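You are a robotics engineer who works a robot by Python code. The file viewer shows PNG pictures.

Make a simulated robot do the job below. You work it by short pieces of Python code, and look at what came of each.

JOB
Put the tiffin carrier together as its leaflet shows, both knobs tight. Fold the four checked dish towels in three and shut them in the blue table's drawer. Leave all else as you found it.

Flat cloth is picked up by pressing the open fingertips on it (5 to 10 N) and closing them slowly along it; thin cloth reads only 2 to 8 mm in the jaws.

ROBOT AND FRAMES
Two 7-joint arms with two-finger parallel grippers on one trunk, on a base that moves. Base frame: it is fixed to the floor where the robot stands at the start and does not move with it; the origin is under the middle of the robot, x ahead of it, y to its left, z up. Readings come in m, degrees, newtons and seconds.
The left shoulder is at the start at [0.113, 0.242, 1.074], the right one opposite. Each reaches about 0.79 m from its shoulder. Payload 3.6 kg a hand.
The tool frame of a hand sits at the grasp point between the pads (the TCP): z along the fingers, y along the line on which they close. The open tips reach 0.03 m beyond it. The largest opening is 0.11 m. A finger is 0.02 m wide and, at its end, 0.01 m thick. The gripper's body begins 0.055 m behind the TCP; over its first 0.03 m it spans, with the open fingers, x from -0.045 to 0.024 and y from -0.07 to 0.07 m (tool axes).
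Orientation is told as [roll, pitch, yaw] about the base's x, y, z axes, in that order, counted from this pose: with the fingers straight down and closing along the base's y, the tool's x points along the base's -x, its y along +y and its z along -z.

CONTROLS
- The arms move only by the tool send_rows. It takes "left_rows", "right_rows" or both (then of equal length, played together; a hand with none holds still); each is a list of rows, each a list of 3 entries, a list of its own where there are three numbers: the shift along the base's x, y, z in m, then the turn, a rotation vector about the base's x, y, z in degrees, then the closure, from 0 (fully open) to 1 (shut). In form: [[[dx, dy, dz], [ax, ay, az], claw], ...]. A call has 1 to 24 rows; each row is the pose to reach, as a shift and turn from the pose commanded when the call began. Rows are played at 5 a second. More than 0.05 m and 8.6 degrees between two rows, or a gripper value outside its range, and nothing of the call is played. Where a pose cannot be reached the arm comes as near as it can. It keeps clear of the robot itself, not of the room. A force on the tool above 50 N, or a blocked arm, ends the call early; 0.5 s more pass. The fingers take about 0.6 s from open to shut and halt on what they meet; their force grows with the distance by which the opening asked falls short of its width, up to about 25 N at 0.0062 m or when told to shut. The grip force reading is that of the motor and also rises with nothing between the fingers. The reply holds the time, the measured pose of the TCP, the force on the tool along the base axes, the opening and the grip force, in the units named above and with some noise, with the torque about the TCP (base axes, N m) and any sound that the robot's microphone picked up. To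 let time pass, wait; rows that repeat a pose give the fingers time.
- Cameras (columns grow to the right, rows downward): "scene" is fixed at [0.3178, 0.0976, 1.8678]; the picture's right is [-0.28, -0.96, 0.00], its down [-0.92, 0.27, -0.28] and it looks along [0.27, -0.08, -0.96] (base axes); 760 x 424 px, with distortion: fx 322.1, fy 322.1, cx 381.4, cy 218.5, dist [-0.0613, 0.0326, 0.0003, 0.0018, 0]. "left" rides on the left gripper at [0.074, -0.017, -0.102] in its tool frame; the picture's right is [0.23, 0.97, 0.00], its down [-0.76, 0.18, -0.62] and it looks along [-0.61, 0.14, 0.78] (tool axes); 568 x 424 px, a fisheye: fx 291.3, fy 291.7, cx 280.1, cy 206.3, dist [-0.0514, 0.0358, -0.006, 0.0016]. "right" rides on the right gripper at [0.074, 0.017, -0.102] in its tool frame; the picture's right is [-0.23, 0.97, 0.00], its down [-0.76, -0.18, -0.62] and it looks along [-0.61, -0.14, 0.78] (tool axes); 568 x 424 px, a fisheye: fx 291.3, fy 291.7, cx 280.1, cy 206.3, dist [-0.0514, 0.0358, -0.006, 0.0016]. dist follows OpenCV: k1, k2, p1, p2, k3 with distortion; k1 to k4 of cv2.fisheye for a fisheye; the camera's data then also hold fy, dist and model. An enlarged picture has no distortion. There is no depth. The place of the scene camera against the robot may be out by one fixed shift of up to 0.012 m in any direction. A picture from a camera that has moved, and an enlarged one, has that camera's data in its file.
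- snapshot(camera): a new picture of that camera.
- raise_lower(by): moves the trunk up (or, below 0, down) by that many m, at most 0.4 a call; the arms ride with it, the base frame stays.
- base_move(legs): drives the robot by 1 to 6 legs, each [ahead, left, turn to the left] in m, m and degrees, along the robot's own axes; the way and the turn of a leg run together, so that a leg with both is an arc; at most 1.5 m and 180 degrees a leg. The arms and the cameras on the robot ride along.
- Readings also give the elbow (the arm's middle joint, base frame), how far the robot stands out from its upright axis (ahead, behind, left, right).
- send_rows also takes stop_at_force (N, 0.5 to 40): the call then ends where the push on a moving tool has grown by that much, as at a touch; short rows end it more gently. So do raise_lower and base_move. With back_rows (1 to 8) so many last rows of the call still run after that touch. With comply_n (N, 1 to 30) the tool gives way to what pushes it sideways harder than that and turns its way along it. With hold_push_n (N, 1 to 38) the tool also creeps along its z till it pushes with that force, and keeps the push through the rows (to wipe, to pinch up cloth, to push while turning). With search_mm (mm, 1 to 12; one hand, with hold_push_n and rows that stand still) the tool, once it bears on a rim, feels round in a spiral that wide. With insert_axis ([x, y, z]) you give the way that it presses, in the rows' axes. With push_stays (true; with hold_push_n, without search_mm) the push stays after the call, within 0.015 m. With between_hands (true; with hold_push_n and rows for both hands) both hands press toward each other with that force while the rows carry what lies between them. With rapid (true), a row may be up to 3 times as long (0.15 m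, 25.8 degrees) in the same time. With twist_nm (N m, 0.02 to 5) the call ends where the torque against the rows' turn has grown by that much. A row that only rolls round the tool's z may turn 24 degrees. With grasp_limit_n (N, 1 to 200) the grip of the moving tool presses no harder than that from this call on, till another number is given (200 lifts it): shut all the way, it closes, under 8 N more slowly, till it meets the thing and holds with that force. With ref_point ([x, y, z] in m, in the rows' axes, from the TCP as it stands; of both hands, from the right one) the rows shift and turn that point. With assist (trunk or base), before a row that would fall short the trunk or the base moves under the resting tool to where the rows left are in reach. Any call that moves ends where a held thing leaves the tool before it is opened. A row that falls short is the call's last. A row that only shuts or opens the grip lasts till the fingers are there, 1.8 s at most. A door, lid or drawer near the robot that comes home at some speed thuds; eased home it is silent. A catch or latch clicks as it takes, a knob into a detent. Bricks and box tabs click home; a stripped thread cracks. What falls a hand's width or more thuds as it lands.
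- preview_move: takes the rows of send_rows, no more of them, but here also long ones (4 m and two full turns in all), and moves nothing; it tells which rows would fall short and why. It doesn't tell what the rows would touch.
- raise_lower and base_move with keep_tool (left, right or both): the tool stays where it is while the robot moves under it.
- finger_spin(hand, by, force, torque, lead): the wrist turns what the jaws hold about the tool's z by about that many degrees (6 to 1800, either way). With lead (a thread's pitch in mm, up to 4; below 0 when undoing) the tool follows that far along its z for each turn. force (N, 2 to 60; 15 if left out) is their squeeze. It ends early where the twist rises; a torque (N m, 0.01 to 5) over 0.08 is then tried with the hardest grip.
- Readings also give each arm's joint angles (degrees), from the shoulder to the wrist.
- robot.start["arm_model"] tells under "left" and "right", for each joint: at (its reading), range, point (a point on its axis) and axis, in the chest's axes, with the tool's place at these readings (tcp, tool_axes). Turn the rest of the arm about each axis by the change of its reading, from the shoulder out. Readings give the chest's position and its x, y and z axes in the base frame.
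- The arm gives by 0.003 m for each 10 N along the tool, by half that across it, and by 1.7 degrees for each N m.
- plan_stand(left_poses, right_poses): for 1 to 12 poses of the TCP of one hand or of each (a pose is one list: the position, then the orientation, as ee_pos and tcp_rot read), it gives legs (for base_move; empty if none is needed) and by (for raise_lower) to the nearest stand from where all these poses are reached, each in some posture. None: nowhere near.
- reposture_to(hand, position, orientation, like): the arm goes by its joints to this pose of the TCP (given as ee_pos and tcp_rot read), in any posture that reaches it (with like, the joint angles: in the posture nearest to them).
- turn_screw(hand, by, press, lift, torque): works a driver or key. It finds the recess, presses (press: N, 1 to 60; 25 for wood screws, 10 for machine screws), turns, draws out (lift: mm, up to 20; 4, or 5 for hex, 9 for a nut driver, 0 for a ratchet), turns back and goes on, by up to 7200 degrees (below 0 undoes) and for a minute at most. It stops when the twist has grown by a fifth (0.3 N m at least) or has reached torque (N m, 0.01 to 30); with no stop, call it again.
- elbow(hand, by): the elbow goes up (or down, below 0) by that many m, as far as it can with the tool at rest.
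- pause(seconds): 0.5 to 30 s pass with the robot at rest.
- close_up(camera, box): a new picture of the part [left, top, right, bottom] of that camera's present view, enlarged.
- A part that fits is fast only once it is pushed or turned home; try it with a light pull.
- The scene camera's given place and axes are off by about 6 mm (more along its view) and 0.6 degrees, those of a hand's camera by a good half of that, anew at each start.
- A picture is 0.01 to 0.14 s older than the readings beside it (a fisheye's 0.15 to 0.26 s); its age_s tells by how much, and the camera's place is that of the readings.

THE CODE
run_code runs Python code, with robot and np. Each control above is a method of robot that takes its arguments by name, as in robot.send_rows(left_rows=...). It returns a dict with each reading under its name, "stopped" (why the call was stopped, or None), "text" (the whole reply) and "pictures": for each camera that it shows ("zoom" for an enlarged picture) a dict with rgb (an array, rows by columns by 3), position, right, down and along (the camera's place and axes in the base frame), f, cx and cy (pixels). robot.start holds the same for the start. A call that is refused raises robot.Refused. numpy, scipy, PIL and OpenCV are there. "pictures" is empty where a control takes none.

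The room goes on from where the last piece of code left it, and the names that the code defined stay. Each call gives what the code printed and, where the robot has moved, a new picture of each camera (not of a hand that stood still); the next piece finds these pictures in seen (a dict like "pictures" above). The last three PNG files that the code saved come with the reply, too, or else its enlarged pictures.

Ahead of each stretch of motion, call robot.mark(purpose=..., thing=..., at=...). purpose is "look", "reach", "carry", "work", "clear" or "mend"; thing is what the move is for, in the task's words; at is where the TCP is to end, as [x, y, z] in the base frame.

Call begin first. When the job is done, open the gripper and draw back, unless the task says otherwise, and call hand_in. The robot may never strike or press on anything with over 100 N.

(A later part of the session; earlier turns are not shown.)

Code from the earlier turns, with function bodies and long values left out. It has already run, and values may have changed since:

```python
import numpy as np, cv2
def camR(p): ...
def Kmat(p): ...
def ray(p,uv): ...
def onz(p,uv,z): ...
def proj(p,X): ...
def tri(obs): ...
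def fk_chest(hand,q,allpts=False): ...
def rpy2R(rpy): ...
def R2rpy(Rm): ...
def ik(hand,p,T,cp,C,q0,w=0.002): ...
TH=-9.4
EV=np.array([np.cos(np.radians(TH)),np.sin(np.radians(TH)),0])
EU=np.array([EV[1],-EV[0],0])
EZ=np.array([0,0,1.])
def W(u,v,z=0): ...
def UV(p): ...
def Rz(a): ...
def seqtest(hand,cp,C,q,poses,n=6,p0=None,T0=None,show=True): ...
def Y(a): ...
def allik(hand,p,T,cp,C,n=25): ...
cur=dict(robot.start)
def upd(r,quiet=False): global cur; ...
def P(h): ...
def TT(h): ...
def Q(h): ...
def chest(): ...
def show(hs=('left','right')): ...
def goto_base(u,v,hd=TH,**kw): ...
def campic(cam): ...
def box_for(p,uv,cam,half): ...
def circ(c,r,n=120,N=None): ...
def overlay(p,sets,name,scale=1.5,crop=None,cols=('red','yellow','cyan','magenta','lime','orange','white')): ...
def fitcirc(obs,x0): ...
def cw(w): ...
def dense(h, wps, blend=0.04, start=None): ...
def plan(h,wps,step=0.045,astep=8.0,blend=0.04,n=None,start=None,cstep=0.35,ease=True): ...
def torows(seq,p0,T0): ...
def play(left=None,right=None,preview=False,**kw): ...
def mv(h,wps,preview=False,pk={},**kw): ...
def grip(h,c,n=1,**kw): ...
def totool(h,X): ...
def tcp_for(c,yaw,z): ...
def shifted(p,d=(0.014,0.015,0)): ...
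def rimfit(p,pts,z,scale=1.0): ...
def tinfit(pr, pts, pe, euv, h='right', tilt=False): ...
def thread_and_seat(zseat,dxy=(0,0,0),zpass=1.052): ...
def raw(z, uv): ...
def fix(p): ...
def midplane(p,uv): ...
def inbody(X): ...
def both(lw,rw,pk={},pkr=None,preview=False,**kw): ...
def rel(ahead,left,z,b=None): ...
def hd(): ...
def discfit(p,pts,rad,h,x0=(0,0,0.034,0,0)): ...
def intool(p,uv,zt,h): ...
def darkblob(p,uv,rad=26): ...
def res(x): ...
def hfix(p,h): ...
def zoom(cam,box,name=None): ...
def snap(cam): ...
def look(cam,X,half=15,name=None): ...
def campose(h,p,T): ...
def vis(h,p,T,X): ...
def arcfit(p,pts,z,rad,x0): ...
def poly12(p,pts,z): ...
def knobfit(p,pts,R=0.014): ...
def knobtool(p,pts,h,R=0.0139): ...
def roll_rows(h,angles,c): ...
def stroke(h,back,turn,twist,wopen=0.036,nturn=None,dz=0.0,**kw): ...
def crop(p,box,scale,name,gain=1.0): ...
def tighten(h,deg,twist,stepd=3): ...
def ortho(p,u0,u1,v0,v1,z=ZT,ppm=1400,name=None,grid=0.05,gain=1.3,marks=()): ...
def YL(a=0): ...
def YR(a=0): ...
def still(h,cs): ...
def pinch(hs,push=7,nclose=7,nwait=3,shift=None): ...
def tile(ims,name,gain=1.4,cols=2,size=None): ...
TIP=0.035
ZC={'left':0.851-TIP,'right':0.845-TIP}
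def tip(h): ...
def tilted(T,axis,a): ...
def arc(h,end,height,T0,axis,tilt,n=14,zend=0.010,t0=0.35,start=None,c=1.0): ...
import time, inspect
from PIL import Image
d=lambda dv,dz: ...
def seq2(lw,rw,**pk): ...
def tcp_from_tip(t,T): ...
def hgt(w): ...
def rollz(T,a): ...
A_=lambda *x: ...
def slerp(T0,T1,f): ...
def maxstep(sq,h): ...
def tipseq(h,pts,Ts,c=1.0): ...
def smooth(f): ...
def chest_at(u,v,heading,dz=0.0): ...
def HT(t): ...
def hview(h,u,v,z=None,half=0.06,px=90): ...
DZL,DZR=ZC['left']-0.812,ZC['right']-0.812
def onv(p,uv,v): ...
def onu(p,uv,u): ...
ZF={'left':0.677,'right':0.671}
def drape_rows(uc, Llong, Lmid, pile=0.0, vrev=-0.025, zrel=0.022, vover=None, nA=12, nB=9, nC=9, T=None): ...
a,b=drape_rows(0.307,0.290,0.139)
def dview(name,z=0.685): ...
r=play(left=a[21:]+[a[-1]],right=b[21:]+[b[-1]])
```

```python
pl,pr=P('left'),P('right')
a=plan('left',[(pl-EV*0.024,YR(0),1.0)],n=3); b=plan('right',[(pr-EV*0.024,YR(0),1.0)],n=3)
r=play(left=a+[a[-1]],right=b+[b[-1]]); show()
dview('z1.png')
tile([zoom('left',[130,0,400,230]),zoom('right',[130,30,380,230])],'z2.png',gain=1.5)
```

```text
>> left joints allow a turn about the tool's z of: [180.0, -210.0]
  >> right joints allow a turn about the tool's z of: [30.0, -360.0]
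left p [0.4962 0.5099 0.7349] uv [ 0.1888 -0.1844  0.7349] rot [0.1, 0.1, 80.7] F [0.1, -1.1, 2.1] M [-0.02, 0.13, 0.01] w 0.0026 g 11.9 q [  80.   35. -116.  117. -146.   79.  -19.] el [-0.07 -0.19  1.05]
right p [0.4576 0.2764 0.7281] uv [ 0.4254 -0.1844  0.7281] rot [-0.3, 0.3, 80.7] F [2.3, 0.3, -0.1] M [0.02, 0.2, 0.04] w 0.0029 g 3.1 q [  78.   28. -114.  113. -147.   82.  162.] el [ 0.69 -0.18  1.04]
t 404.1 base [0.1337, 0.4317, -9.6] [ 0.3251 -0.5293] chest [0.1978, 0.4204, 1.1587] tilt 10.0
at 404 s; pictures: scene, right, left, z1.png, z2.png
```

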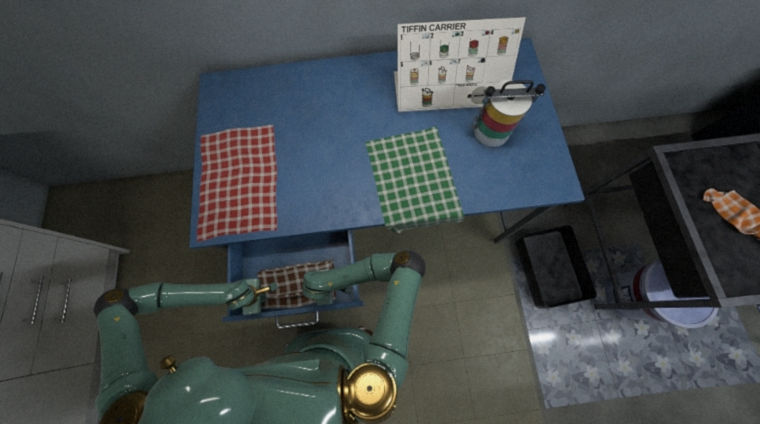

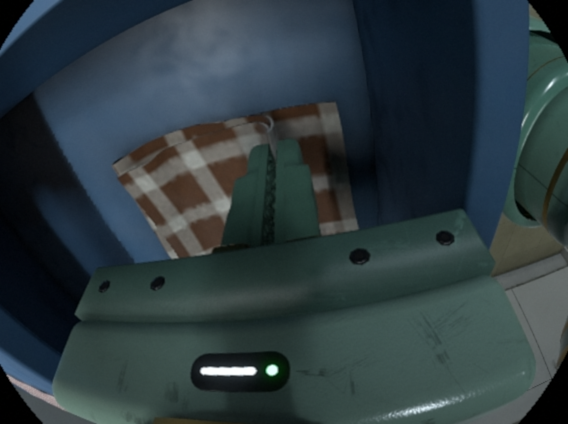

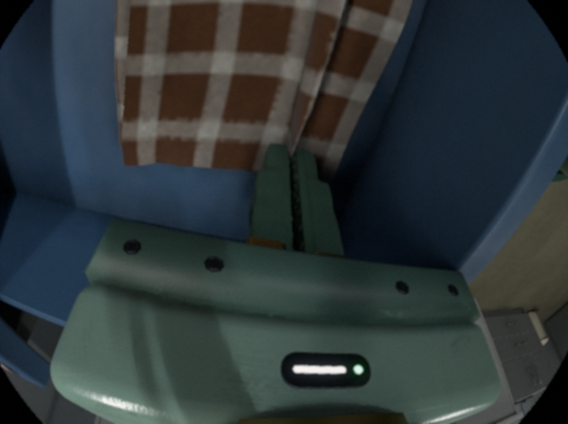

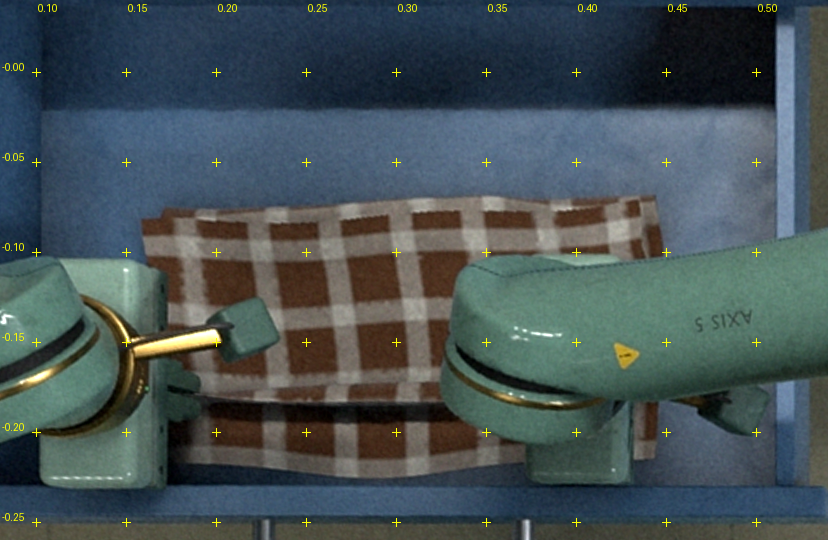

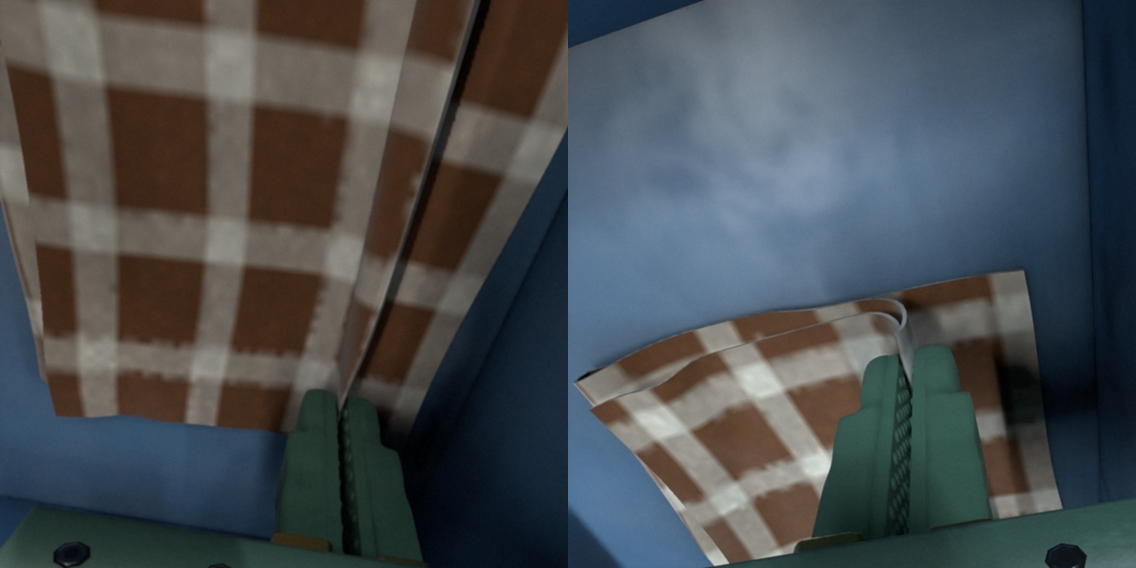

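```python
pl,pr=P('left'),P('right')
def rel_rows(p):
    return [(p+EZ*0.005-EV*0.002,YR(0),cw(0.014)),(p+EZ*0.012-EV*0.010,YR(0),cw(0.03)),(p+EZ*0.04-EV*0.012,YR(0),cw(0.03))]
a=rel_rows(pl); b=rel_rows(pr); c=cw(0.03)
a+=plan('left',[(pl+EZ*0.15+EV*0.01,YR(0),c),(W(0.19,0.02,0.91),YR(0),c)],start=a[-1],n=9); b+=plan('right',[(pr+EZ*0.15+EV*0.01,YR(0),c),(W(0.43,0.02,0.905),YR(0),c)],start=b[-1],n=9)
print(maxstep(a,'left'),maxstep(b,'right'))
robot.mark(purpose='clear',thing='brown checked towel',at=list(b[-1][0]))
r=play(left=a,right=b); show()
dview('z1.png');
ortho(zoom('scene',[185,115,295,250]),-0.05,0.33,-0.02,0.48,z=0.814,ppm=1500,name='z2.png');
```

```text
(np.float64(0.0388), np.float64(0.2)) (np.float64(0.0388), np.float64(0.4))
  >> left joints allow a turn about the tool's z of: [110.0, -250.0]
  >> right joints allow a turn about the tool's z of: [70.0, -290.0]
left p [0.6971 0.4753 0.9093] uv [0.1901 0.0194 0.9093] rot [0.1, -0.4, 80.5] F [-0.1, -0.2, 0.3] M [0.03, 0.0, 0.01] w 0.0298 g 0.0 q [ 102.   27. -104.   86. -115.   93.  -60.] el [-0.03 -0.15  1.16]
right p [0.658  0.238  0.9051] uv [0.4306 0.0196 0.9051] rot [0.3, -0.1, 80.5] F [0.3, 0.0, -0.3] M [0.0, 0.06, 0.0] w 0.0298 g 0.0 q [ 100.   23. -100.   83. -118.   95.  121.] el [ 0.66 -0.15  1.15]
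t 407.0 base [0.1337, 0.4317, -9.6] [ 0.3251 -0.5293] chest [0.1978, 0.4205, 1.1584] tilt 10.1
at 407 s; pictures: scene, right, left, z1.png, z2.png
```

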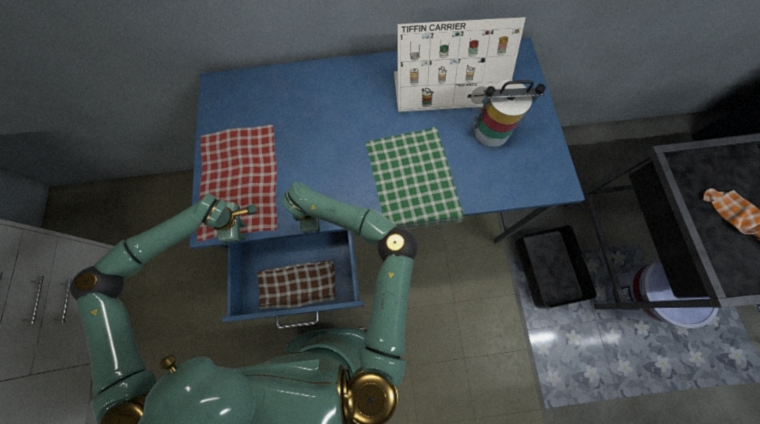

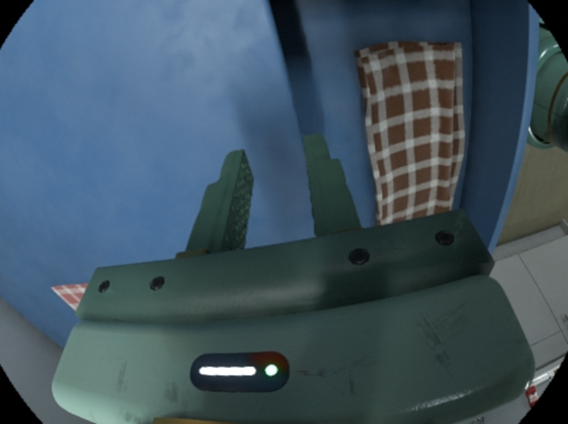

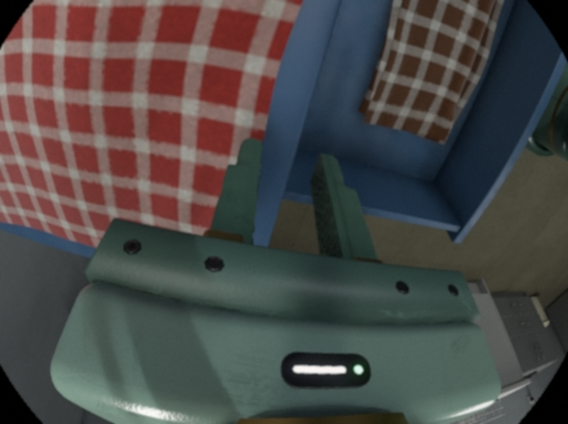

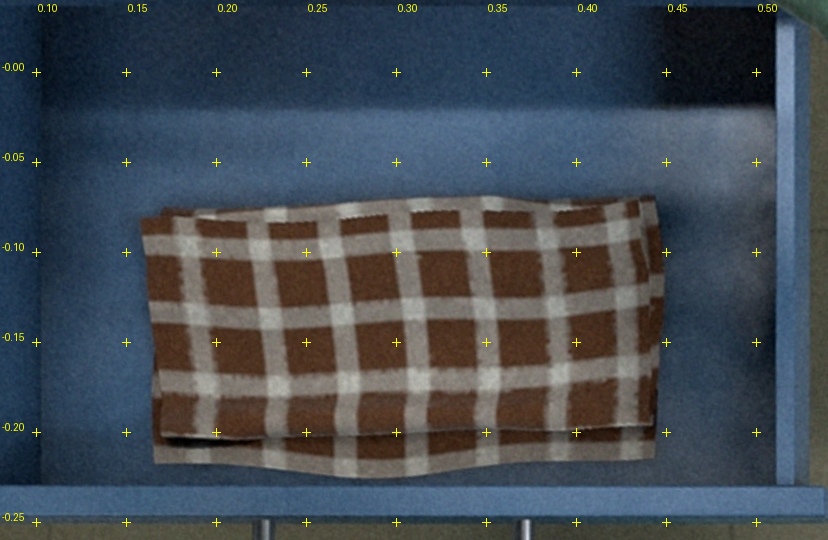

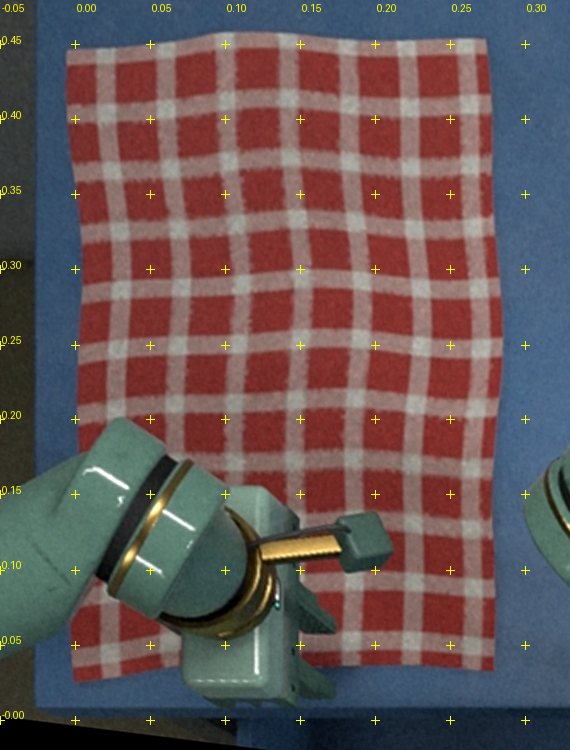

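```python
robot.mark(purpose='reach',thing='red checked towel',at=list(W(0.258,0.168,0.85)))
r=goto_base(0.15,-0.465,TH); print(r['stopped'])
c=cw(0.03)
a,b=seq2([(W(0.023,0.163,0.893),YR(1),c)],[(W(0.258,0.168,0.887),YR(1),c)]); a+=[a[-1]]; b+=[b[-1]]
r=play(left=a,right=b,preview=True)
if 'every row' in r['text']:
    r=play(left=a,right=b); show()
    def hview(h,u,v,z=None,half=0.06,px=95):
        z=ZC[h]+0.001 if z is None else z
        p=look(h,W(u,v,z),half=px)
        ortho(p,u-half,u+half,v-half,v+half,z=z,ppm=560/(2*half),grid=0.02,gain=1.5,name='/tmp/_t.png',marks=[(u,v)])
        return np.array(Image.open('/tmp/_t.png'))[:558,:558]
    tile([hview('left',0.023,0.163),hview('right',0.258,0.168)],'z1.png',gain=1.0)
```

```text
None
PREVIEW every row is in reach
  >> left joints allow a turn about the tool's z of: [90.0, -260.0]
  >> right joints allow a turn about the tool's z of: [70.0, -270.0]
left p [0.8655 0.6162 0.8931] uv [0.0236 0.1625 0.8931] rot [0.1, -0.1, 81.3] F [-0.2, 0.1, 0.1] M [0.0, -0.02, 0.01] w 0.0298 g 0.0 q [  99.   13. -104.   54. -110.   93.  -77.] el [-0.14 -0.07  1.14]
right p [0.8328 0.3834 0.8871] uv [0.2586 0.1683 0.8871] rot [-0.1, -0.2, 81.5] F [0.5, 0.2, -0.6] M [-0.02, 0.08, 0.02] w 0.0298 g 0.1 q [  96.   10. -101.   50. -113.   94.  100.] el [ 0.42 -0.07  1.13]
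t 410.5 base [0.2299, 0.5931, -9.2] [ 0.1502 -0.4608] chest [0.2898, 0.5848, 1.1585] tilt 10.1
at 410 s; pictures: scene, right, left, _t.png, z1.png
```

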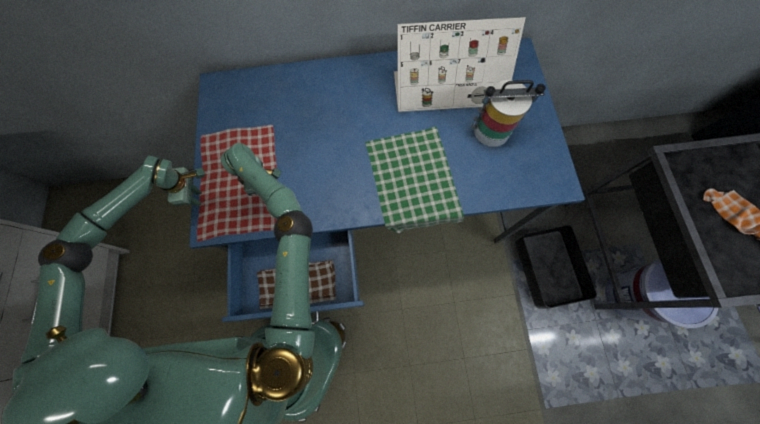

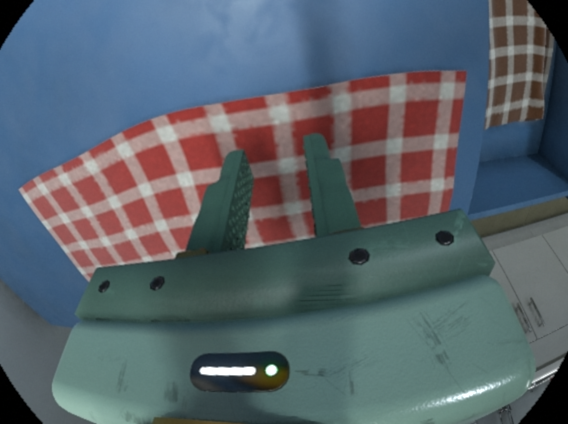

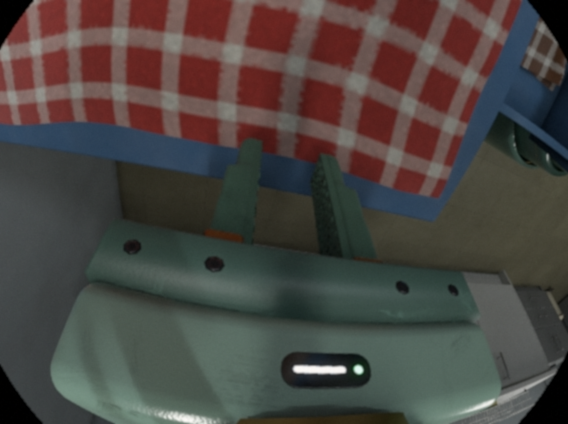

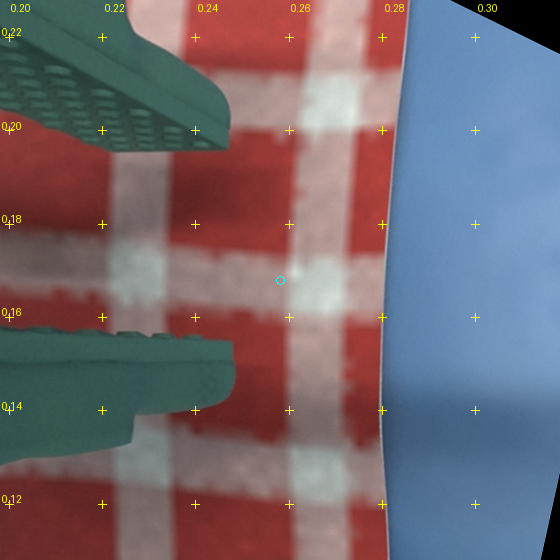

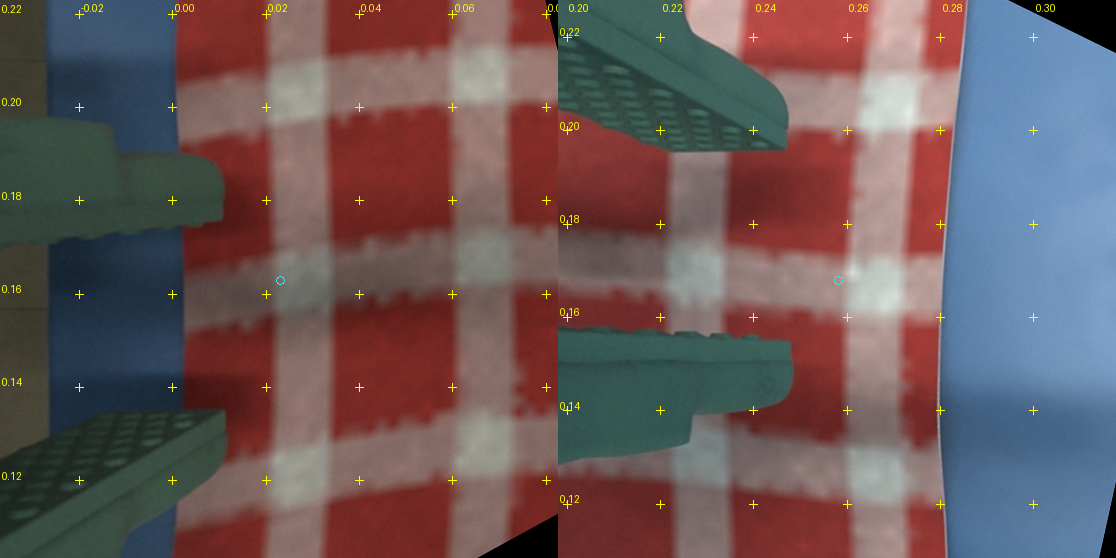

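```python
c=cw(0.03)
a,b=seq2([(W(0.022,0.1615,ZC['left']+TIP+0.005),YR(1),c)],[(W(0.260,0.1665,ZC['right']+TIP+0.005),YR(1),c)],step=0.03)
r=play(left=a,right=b)
r=pinch(['left','right'],push=7,nclose=3,nwait=2)
if cur['left_gripper_width']>0.001 and cur['right_gripper_width']>0.001:
    robot.mark(purpose='carry',thing='red checked towel',at=list(W(0.28,0.1,1.17)))
    a,b=seq2([(W(0.024,0.16,1.0+DZL),YR(1),1.0),(W(0.04,0.11,1.175+DZL),YR(0),1.0)],[(W(0.262,0.164,1.0+DZR),YR(1),1.0),(W(0.279,0.11,1.175+DZR),YR(0),1.0)],step=0.035)
    r=play(left=a,right=b,preview=True)
    if 'every row' in r['text']:
        r=play(left=a,right=b); show()
```

```text
>> left joints allow a turn about the tool's z of: [90.0, -260.0]
  >> right joints allow a turn about the tool's z of: [70.0, -270.0]
[]
left p [0.8642 0.6169 0.8524] uv [0.0231 0.1611 0.8524] rot [-0.3, 0.2, 81.8] F [-1.3, -1.7, 5.5] M [-0.05, -0.02, 0.04] w 0.0026 g 5.7 q [  94.   12. -104.   51. -111.   88.  -76.] el [-0.13 -0.07  1.12]
right p [0.8297 0.3832 0.8442] uv [0.2593 0.1653 0.8442] rot [-0.2, 0.2, 81.7] F [0.4, 1.7, 8.4] M [-0.02, 0.09, 0.01] w 0.0074 g 17.5 q [  92.    9. -101.   46. -114.   90.  101.] el [ 0.41 -0.07  1.1 ]
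t 417.8 base [0.2299, 0.5932, -9.2] [ 0.1501 -0.4608] chest [0.2883, 0.5851, 1.1587] tilt 10.0
PREVIEW every row is in reach
STOPPED: stopped in row 4 (right hand): the held thing left the tool; the commanded pose is now the measured one
  >> left joints allow a turn about the tool's z of: [90.0, -270.0]
  >> right joints allow a turn about the tool's z of: [80.0, -270.0]
  >> stopped in row 4 (right hand): the held thing left the tool; the commanded pose is now the measured one
left p [0.8643 0.6177 0.9522] uv [0.0223 0.1611 0.9522] rot [0.2, 0.1, 81.7] F [-0.2, 0.4, -0.3] M [-0.06, -0.03, 0.01] w 0.0024 g 5.1 q [ 106.   14. -104.   57. -108.   98.  -78.] el [-0.14 -0.07  1.18]
right p [0.8293 0.3805 0.9457] uv [0.262  0.1653 0.9457] rot [0.3, 0.0, 81.6] F [0.7, 0.1, -0.6] M [-0.02, 0.1, 0.01] w 0.0007 g 0.1 q [ 103.   12. -101.   54. -112.  100.   99.] el [ 0.43 -0.07  1.17]
t 419.1 base [0.2299, 0.5932, -9.2] [ 0.1501 -0.4608] chest [0.2901, 0.5847, 1.1583] tilt 10.1
at 419 s; pictures: scene, right, left
```

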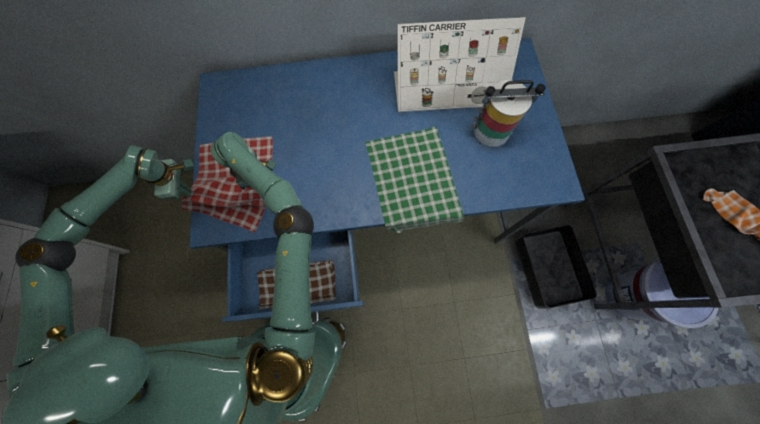

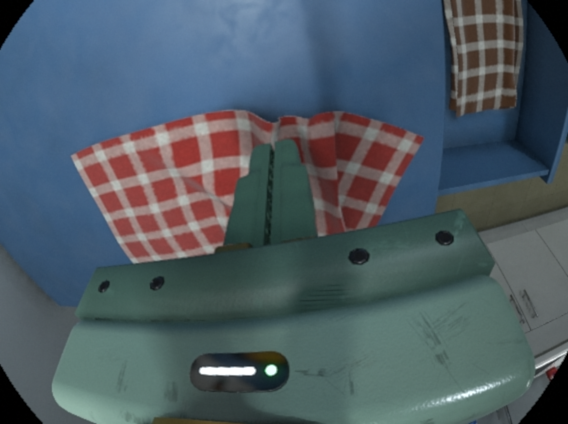

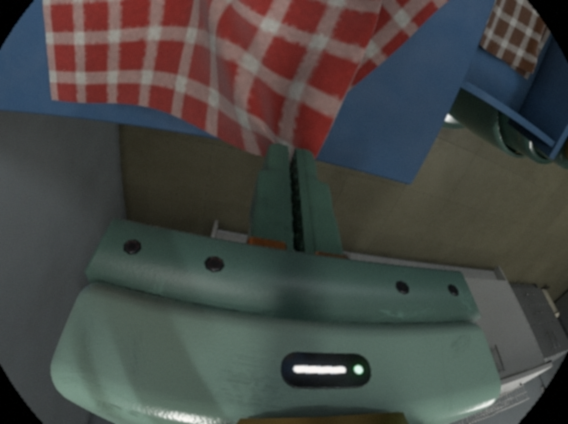

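```python
time.sleep(1)
z1=zoom('right',[170,50,390,230]); z2=zoom('scene',[170,120,300,245])
tile([z1],'z1.png',gain=1.5,cols=1)
ortho(z1,0.17,0.31,0.08,0.26,z=0.812,ppm=4000,grid=0.02,name='z2.png',gain=1.5)
ortho(z2,-0.08,0.33,-0.02,0.46,z=0.814,ppm=1500,name='z3.png');
```

```text
at 419 s; pictures: z1.png, z2.png, z3.png
```

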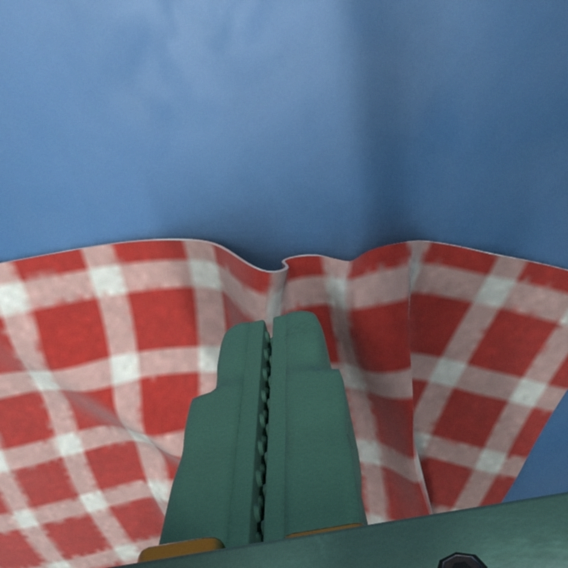

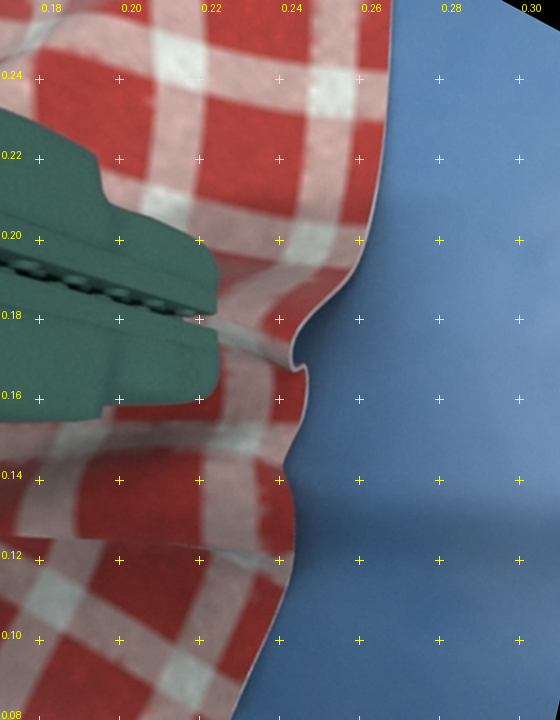

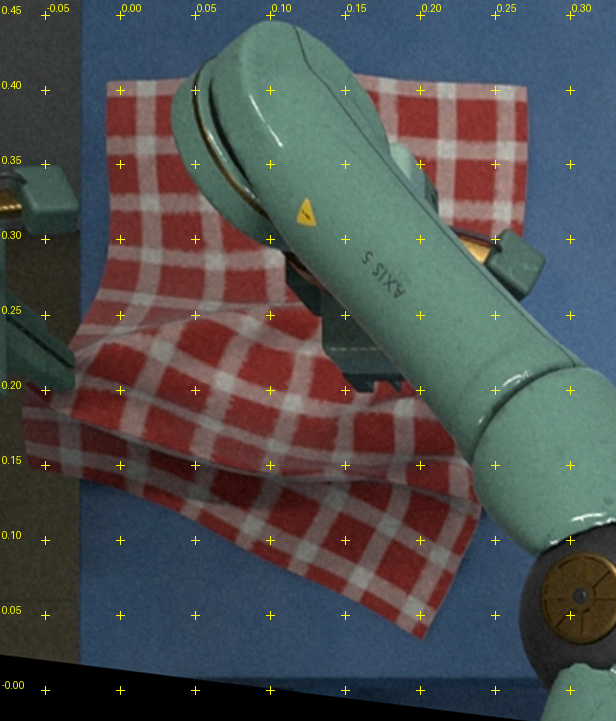

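```python
robot.mark(purpose='mend',thing='red checked towel',at=list(W(0.226,0.147,0.845)))
c=cw(0.028)
sq=plan('right',[(W(0.227,0.147,0.895),YR(0),c),(W(0.226,0.147,ZC['right']+TIP+0.006),YR(0),c)],step=0.03,blend=0.02)
sq=[(p,T,c) for p,T,_ in sq]; sq+=[sq[-1]]
r=play(right=sq)
tile([look('right',tip('right'),half=90)],'z1.png',gain=1.5,cols=1)
```

```text
>> right joints allow a turn about the tool's z of: [70.0, -280.0]
at 421 s; pictures: scene, right, z1.png
```

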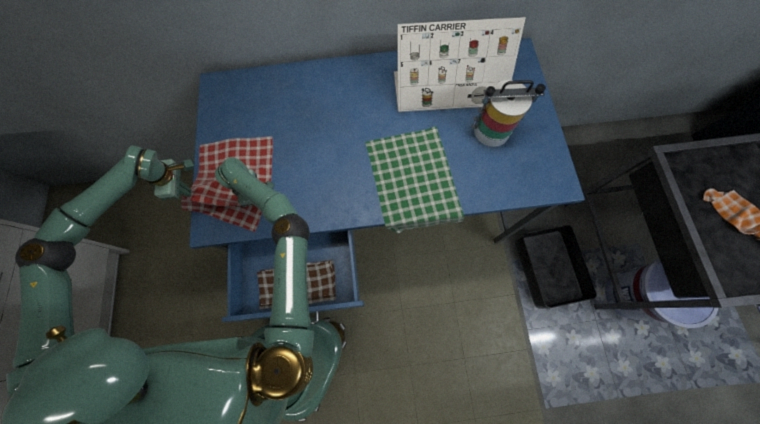

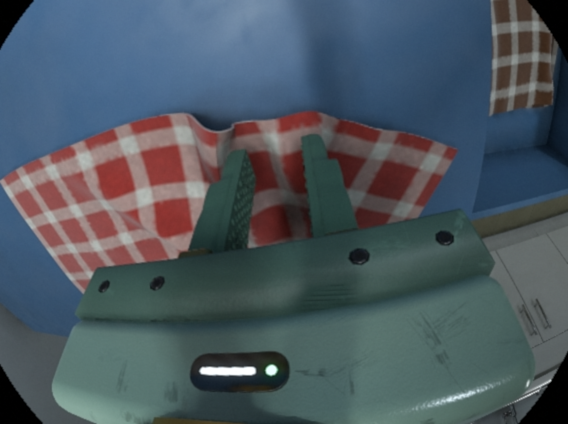

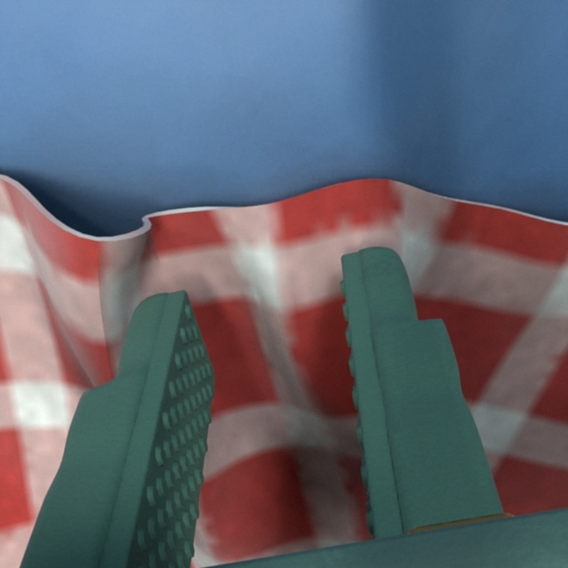

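```python
r=pinch(['right'],push=6,nclose=3,nwait=2)
p=P('right'); T=TT('right')
r=play(right=[(p+EZ*0.003,T,1.0),(p+EZ*0.004,T,1.0),(p+EZ*0.004,T,1.0)]); show()
tile([look('right',tip('right'),half=90)],'z1.png',gain=1.5,cols=1)
```

```text
[]
right p [0.8168 0.4191 0.8447] uv [0.226  0.1467 0.8447] rot [0.2, -0.1, 80.7] F [-0.3, 0.9, 6.0] M [0.03, 0.14, 0.02] w 0.0026 g 16.8 q [  92.    8. -101.   52. -115.   90.  108.] el [ 0.4  -0.07  1.11]
t 422.6 base [0.2299, 0.5932, -9.1] [ 0.1501 -0.4608] chest [0.2892, 0.5849, 1.1584] tilt 10.0
  >> right joints allow a turn about the tool's z of: [70.0, -280.0]
left p [0.8638 0.6175 0.9525] uv [0.0226 0.1606 0.9525] rot [0.1, 0.1, 81.7] F [0.0, 0.3, -0.1] M [-0.04, 0.01, 0.01] w 0.0024 g 4.4 q [ 106.   14. -104.   57. -108.   98.  -78.] el [-0.14 -0.07  1.18]
right p [0.8167 0.4185 0.8456] uv [0.2266 0.1467 0.8456] rot [0.1, 0.0, 80.7] F [0.6, 0.0, -0.1] M [0.0, 0.12, 0.02] w 0.0024 g 16.8 q [  92.    8. -101.   52. -115.   90.  108.] el [ 0.4  -0.07  1.11]
t 423.5 base [0.2299, 0.5931, -9.2] [ 0.1502 -0.4608] chest [0.2897, 0.5847, 1.1583] tilt 10.1
at 424 s; pictures: scene, right, z1.png
```

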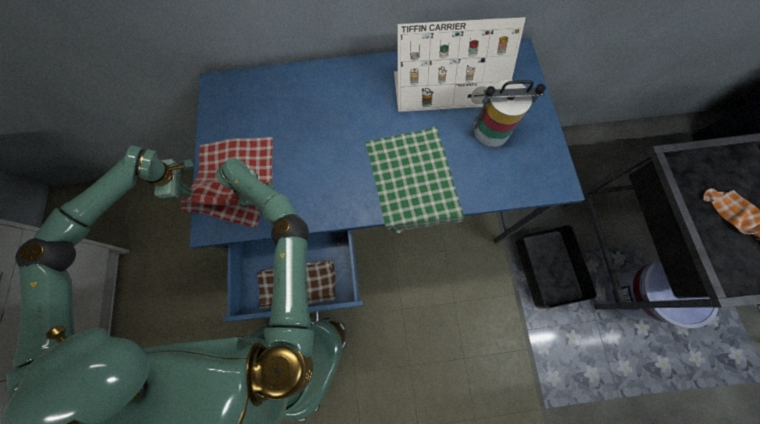

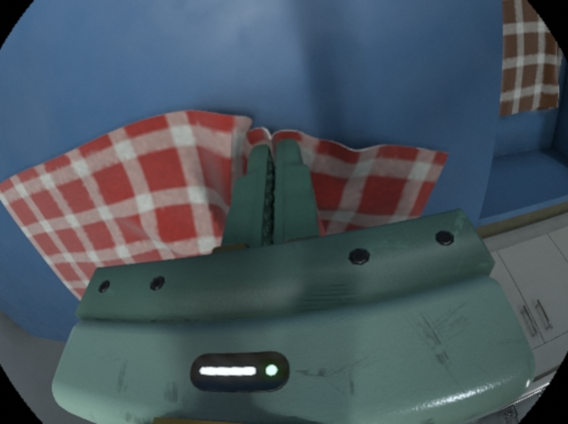

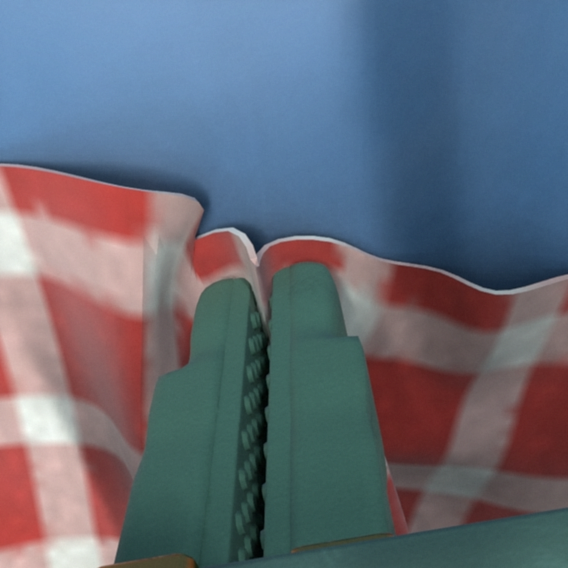

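```python
robot.mark(purpose='carry',thing='red checked towel',at=list(W(0.28,0.1,1.17)))
n=14
a=plan('left',[(W(0.022,0.158,0.975+DZL),YR(0.5),1.0),(W(0.04,0.11,1.175+DZL),YR(0),1.0)],n=n-3,blend=0.01)
a=[(P('left'),TT('left'),1.0)]*3+a
b=[]
for i,(p,T,c_) in enumerate(a):
    f=min(1,(i+1)/6); f=0.5*f+0.5*smooth(f)
    dz=(0.8456-DZR-0.9525+DZL)*(1-f); dv=-0.014*(1-f); L=0.2305+0.0035*f
    b.append((p-EZ*DZL+EZ*(DZR+dz)+EV*dv+EU*np.sqrt(L*L-dz*dz-dv*dv),YR(0),1.0))
print(maxstep(a,'left'),maxstep(b,'right'),[np.round(UV(x[0]),3).tolist() for x in b[:7]])
r=play(left=a,right=b,preview=True)
if 'every row' in r['text']:
    r=play(left=a,right=b); show()
```

```text
(np.float64(0.024), np.float64(0.3)) (np.float64(0.0415), np.float64(0.1)) [[0.235, 0.148, 0.858], [0.243, 0.151, 0.875], [0.249, 0.154, 0.896], [0.253, 0.155, 0.93], [0.256, 0.154, 0.971], [0.259, 0.15, 1.007], [0.261, 0.144, 1.03]]
PREVIEW every row is in reach
  >> left joints allow a turn about the tool's z of: [80.0, -280.0]
  >> right joints allow a turn about the tool's z of: [80.0, -260.0]
left p [0.811  0.6081 1.1797] uv [0.0405 0.1101 1.1797] rot [0.1, 0.2, 80.7] F [0.0, -1.0, 0.5] M [-0.03, 0.04, 0.01] w 0.0024 g 4.5 q [ 131.   13. -106.   58. -102.  123.  -89.] el [-0.14 -0.11  1.31]
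right p [0.7736 0.3781 1.1733] uv [0.2735 0.1108 1.1733] rot [0.1, -0.1, 80.3] F [0.8, 1.2, -0.6] M [-0.01, 0.09, 0.02] w 0.0024 g 17.0 q [ 130.   16. -103.   61. -107.  125.   91.] el [ 0.45 -0.11  1.3 ]
t 427.0 base [0.2299, 0.5931, -9.2] [ 0.1502 -0.4608] chest [0.2897, 0.5847, 1.1583] tilt 10.1
at 427 s; pictures: scene, right, left
```

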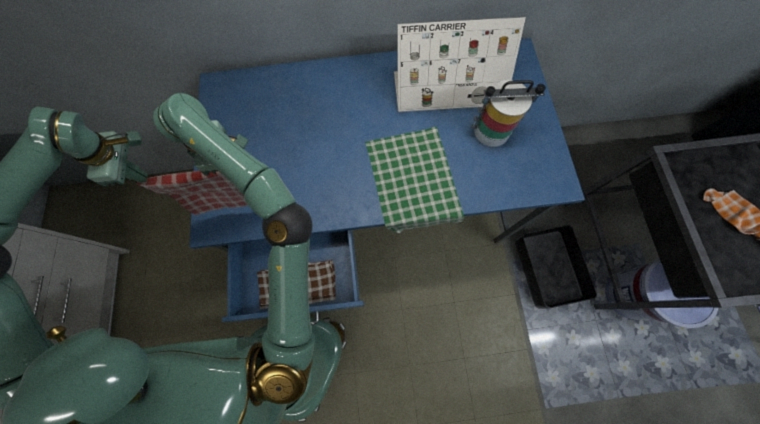

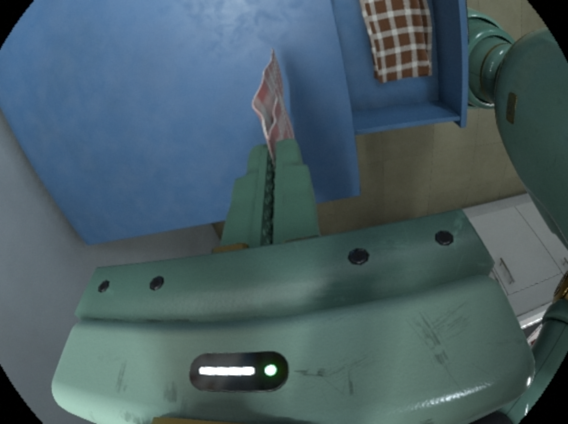

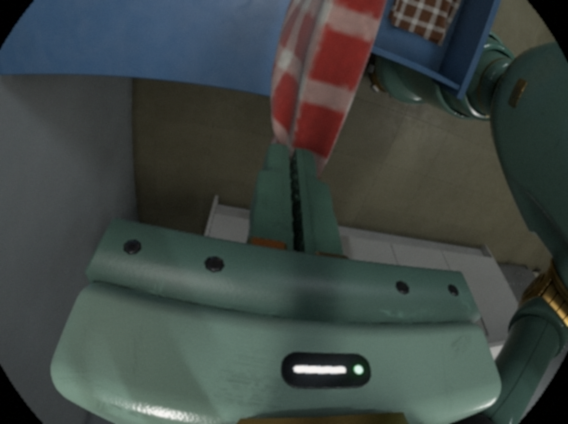

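```python
r=goto_base(0.31,-0.53,TH); print(r['stopped']); show()
time.sleep(3)
m1=zoom('right',[215,30,345,160]); m2=look('scene',(tip('left')+tip('right'))/2-EZ*0.2,half=58)
tile([m1],'z1.png',gain=1.5,cols=1); tile([m2],'z2.png',gain=1.6,cols=1)
```

```text
None
left p [0.7169 0.4557 1.1796] uv [0.2062 0.0421 1.1796] rot [0.1, 0.2, 80.5] F [-0.3, -0.9, 0.0] M [-0.04, 0.0, 0.01] w 0.0024 g 4.7 q [ 131.   13. -106.   58. -102.  123.  -89.] el [ 0.03 -0.18  1.31]
right p [0.6779 0.2259 1.1735] uv [0.4393 0.0412 1.1735] rot [-0.3, 0.0, 80.2] F [0.7, 1.0, -0.6] M [0.0, 0.08, 0.02] w 0.0024 g 16.8 q [ 130.   17. -103.   62. -107.  124.   91.] el [ 0.62 -0.18  1.3 ]
t 430.4 base [0.1375, 0.4459, -9.4] [ 0.3105 -0.5279] chest [0.1954, 0.4341, 1.1584] tilt 10.0
at 432 s; pictures: scene, right, left, z1.png, z2.png
```

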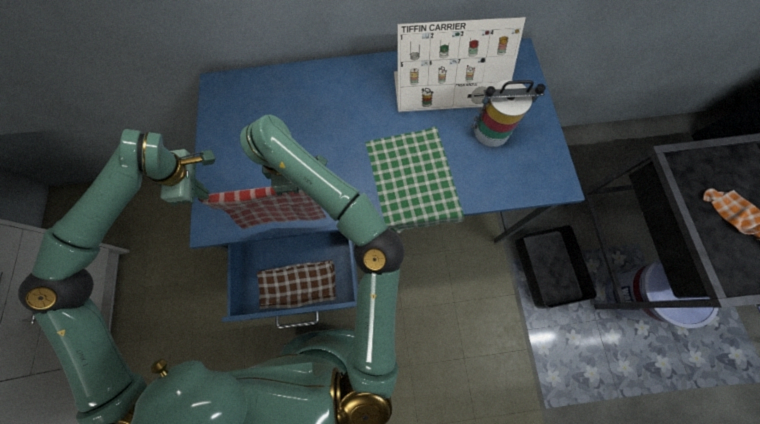

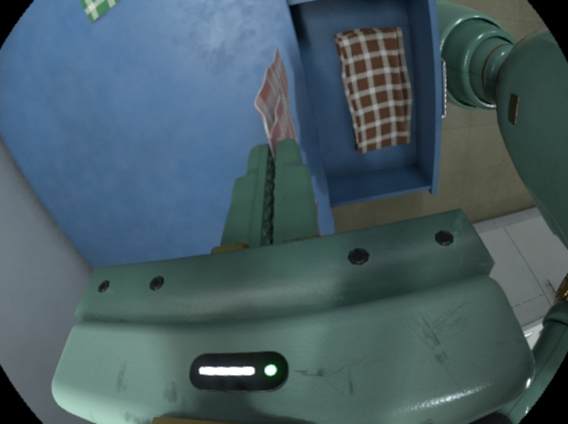

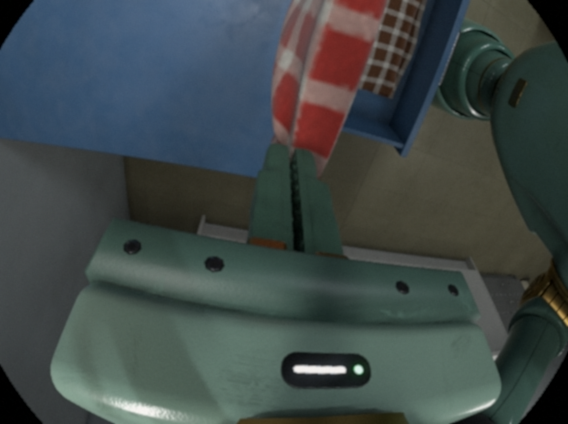

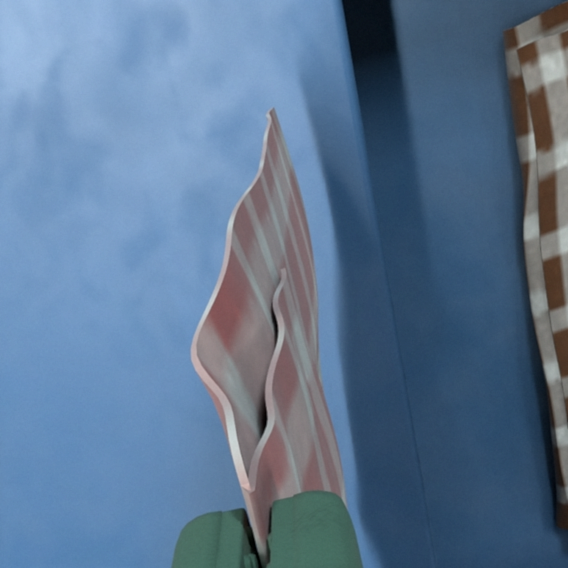

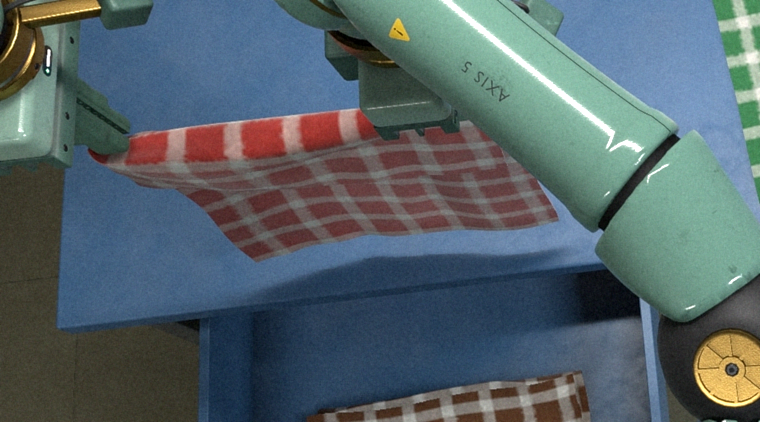

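```python
X,e=tri([(m1,A_(270,110)),(m2,A_(558,219))]); Ll=tip('right')[2]-X[2]; print('long right',np.round(UV(X),4),np.round(e,4),'below tips',Ll)
print('left',[np.round(UV(onv(m2,A_(255,261),v_)),3).tolist() for v_ in (0.03,0.04)])
Ll=float(np.clip(Ll,0.268,0.292))
a,b=drape_rows(0.305,Ll,0.143,pile=0.006,vrev=-0.055,zrel=0.024,vover=0.122)
print(maxstep(a,'left'),maxstep(b,'right'),np.round(UV(b[11][0]),3),np.round(UV(b[-1][0]),3))
r=play(left=a,right=b,preview=True)
if 'every row' in r['text']:
    robot.mark(purpose='work',thing='red checked towel, folding it in three in the drawer',at=list(b[-1][0]))
    r=play(left=a[:21],right=b[:21]); show(); dview('z1.png',z=0.69)
```

```text
long right [0.4597 0.0437 0.8547] [0.0019 0.0019] below tips 0.2837909367833339
left [[0.189, 0.03, 0.881], [0.175, 0.04, 0.849]]
(np.float64(0.0401), np.float64(0.0)) (np.float64(0.04), np.float64(0.1)) [ 0.421 -0.216  1.016] [ 0.421 -0.177  0.736]
PREVIEW every row is in reach
  >> left joints allow a turn about the tool's z of: [130.0, -240.0]
  >> right joints allow a turn about the tool's z of: [60.0, -310.0]
left p [0.6238 0.4894 0.8611] uv [ 0.1881 -0.0552  0.8611] rot [0.2, 0.0, 80.6] F [-0.3, -1.7, 0.0] M [-0.01, 0.0, 0.01] w 0.0024 g 4.6 q [  99.   30. -108.  102. -119.   86.  -43.] el [-0.06 -0.17  1.14]
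right p [0.5862 0.2602 0.855 ] uv [ 0.4204 -0.0549  0.855 ] rot [0.0, 0.2, 80.6] F [0.7, 1.5, -0.6] M [0.02, 0.08, 0.02] w 0.0024 g 17.0 q [  95.   28. -104.  100. -124.   90.  137.] el [ 0.68 -0.16  1.12]
t 437.0 base [0.1375, 0.4459, -9.4] [ 0.3105 -0.5279] chest [0.1952, 0.4346, 1.1588] tilt 10.0
at 437 s; pictures: scene, right, left, z1.png
```

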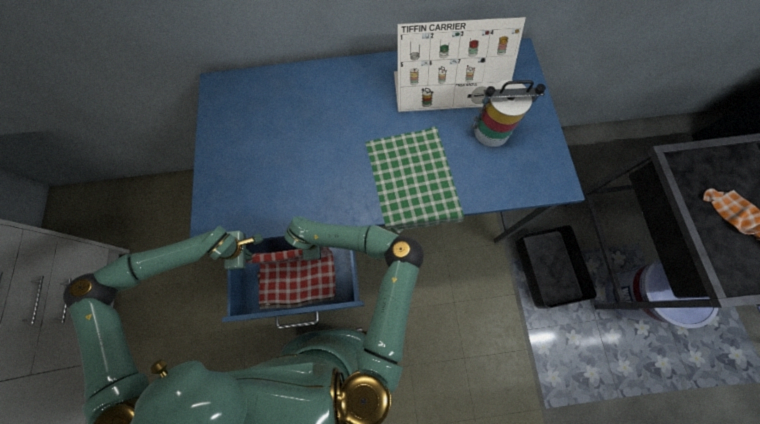

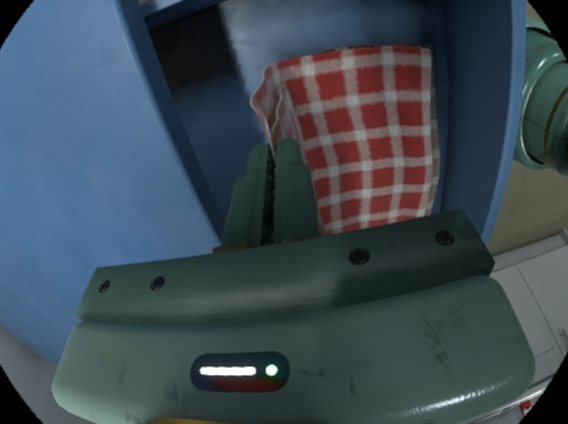

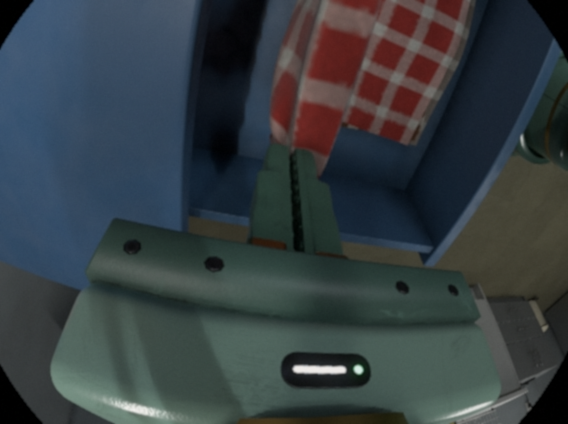

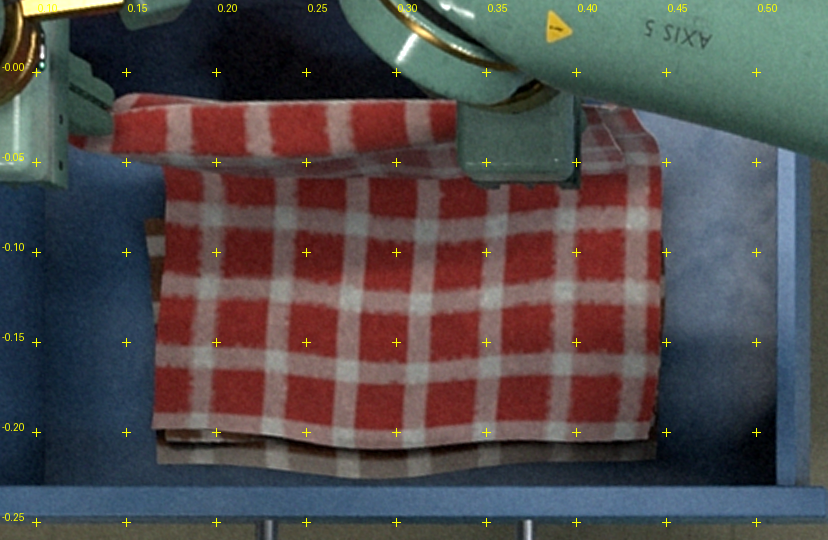

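```python
r=play(left=a[21:]+[a[-1]],right=b[21:]+[b[-1]]); show()
dview('z1.png',z=0.69)
tile([zoom('left',[130,0,400,230]),zoom('right',[130,30,380,230])],'z2.png',gain=1.5)
```

```text
>> left joints allow a turn about the tool's z of: [180.0, -210.0]
  >> right joints allow a turn about the tool's z of: [30.0, -360.0]
left p [0.5036 0.5087 0.7426] uv [ 0.1887 -0.177   0.7426] rot [-0.4, 0.2, 80.6] F [0.0, -2.2, -0.2] M [-0.04, 0.05, 0.01] w 0.0024 g 4.7 q [  83.   32. -116.  116. -143.   78.  -18.] el [-0.07 -0.19  1.06]
right p [0.4649 0.2791 0.7361] uv [ 0.4216 -0.1776  0.7361] rot [0.1, -0.5, 80.8] F [1.1, 2.1, -0.5] M [0.03, 0.11, 0.01] w 0.0024 g 16.7 q [  79.   30. -112.  113. -145.   81.  160.] el [ 0.69 -0.19  1.04]
t 440.4 base [0.1375, 0.4459, -9.4] [ 0.3105 -0.5279] chest [0.1955, 0.4345, 1.1585] tilt 10.0
at 441 s; pictures: scene, right, left, z1.png, z2.png
```

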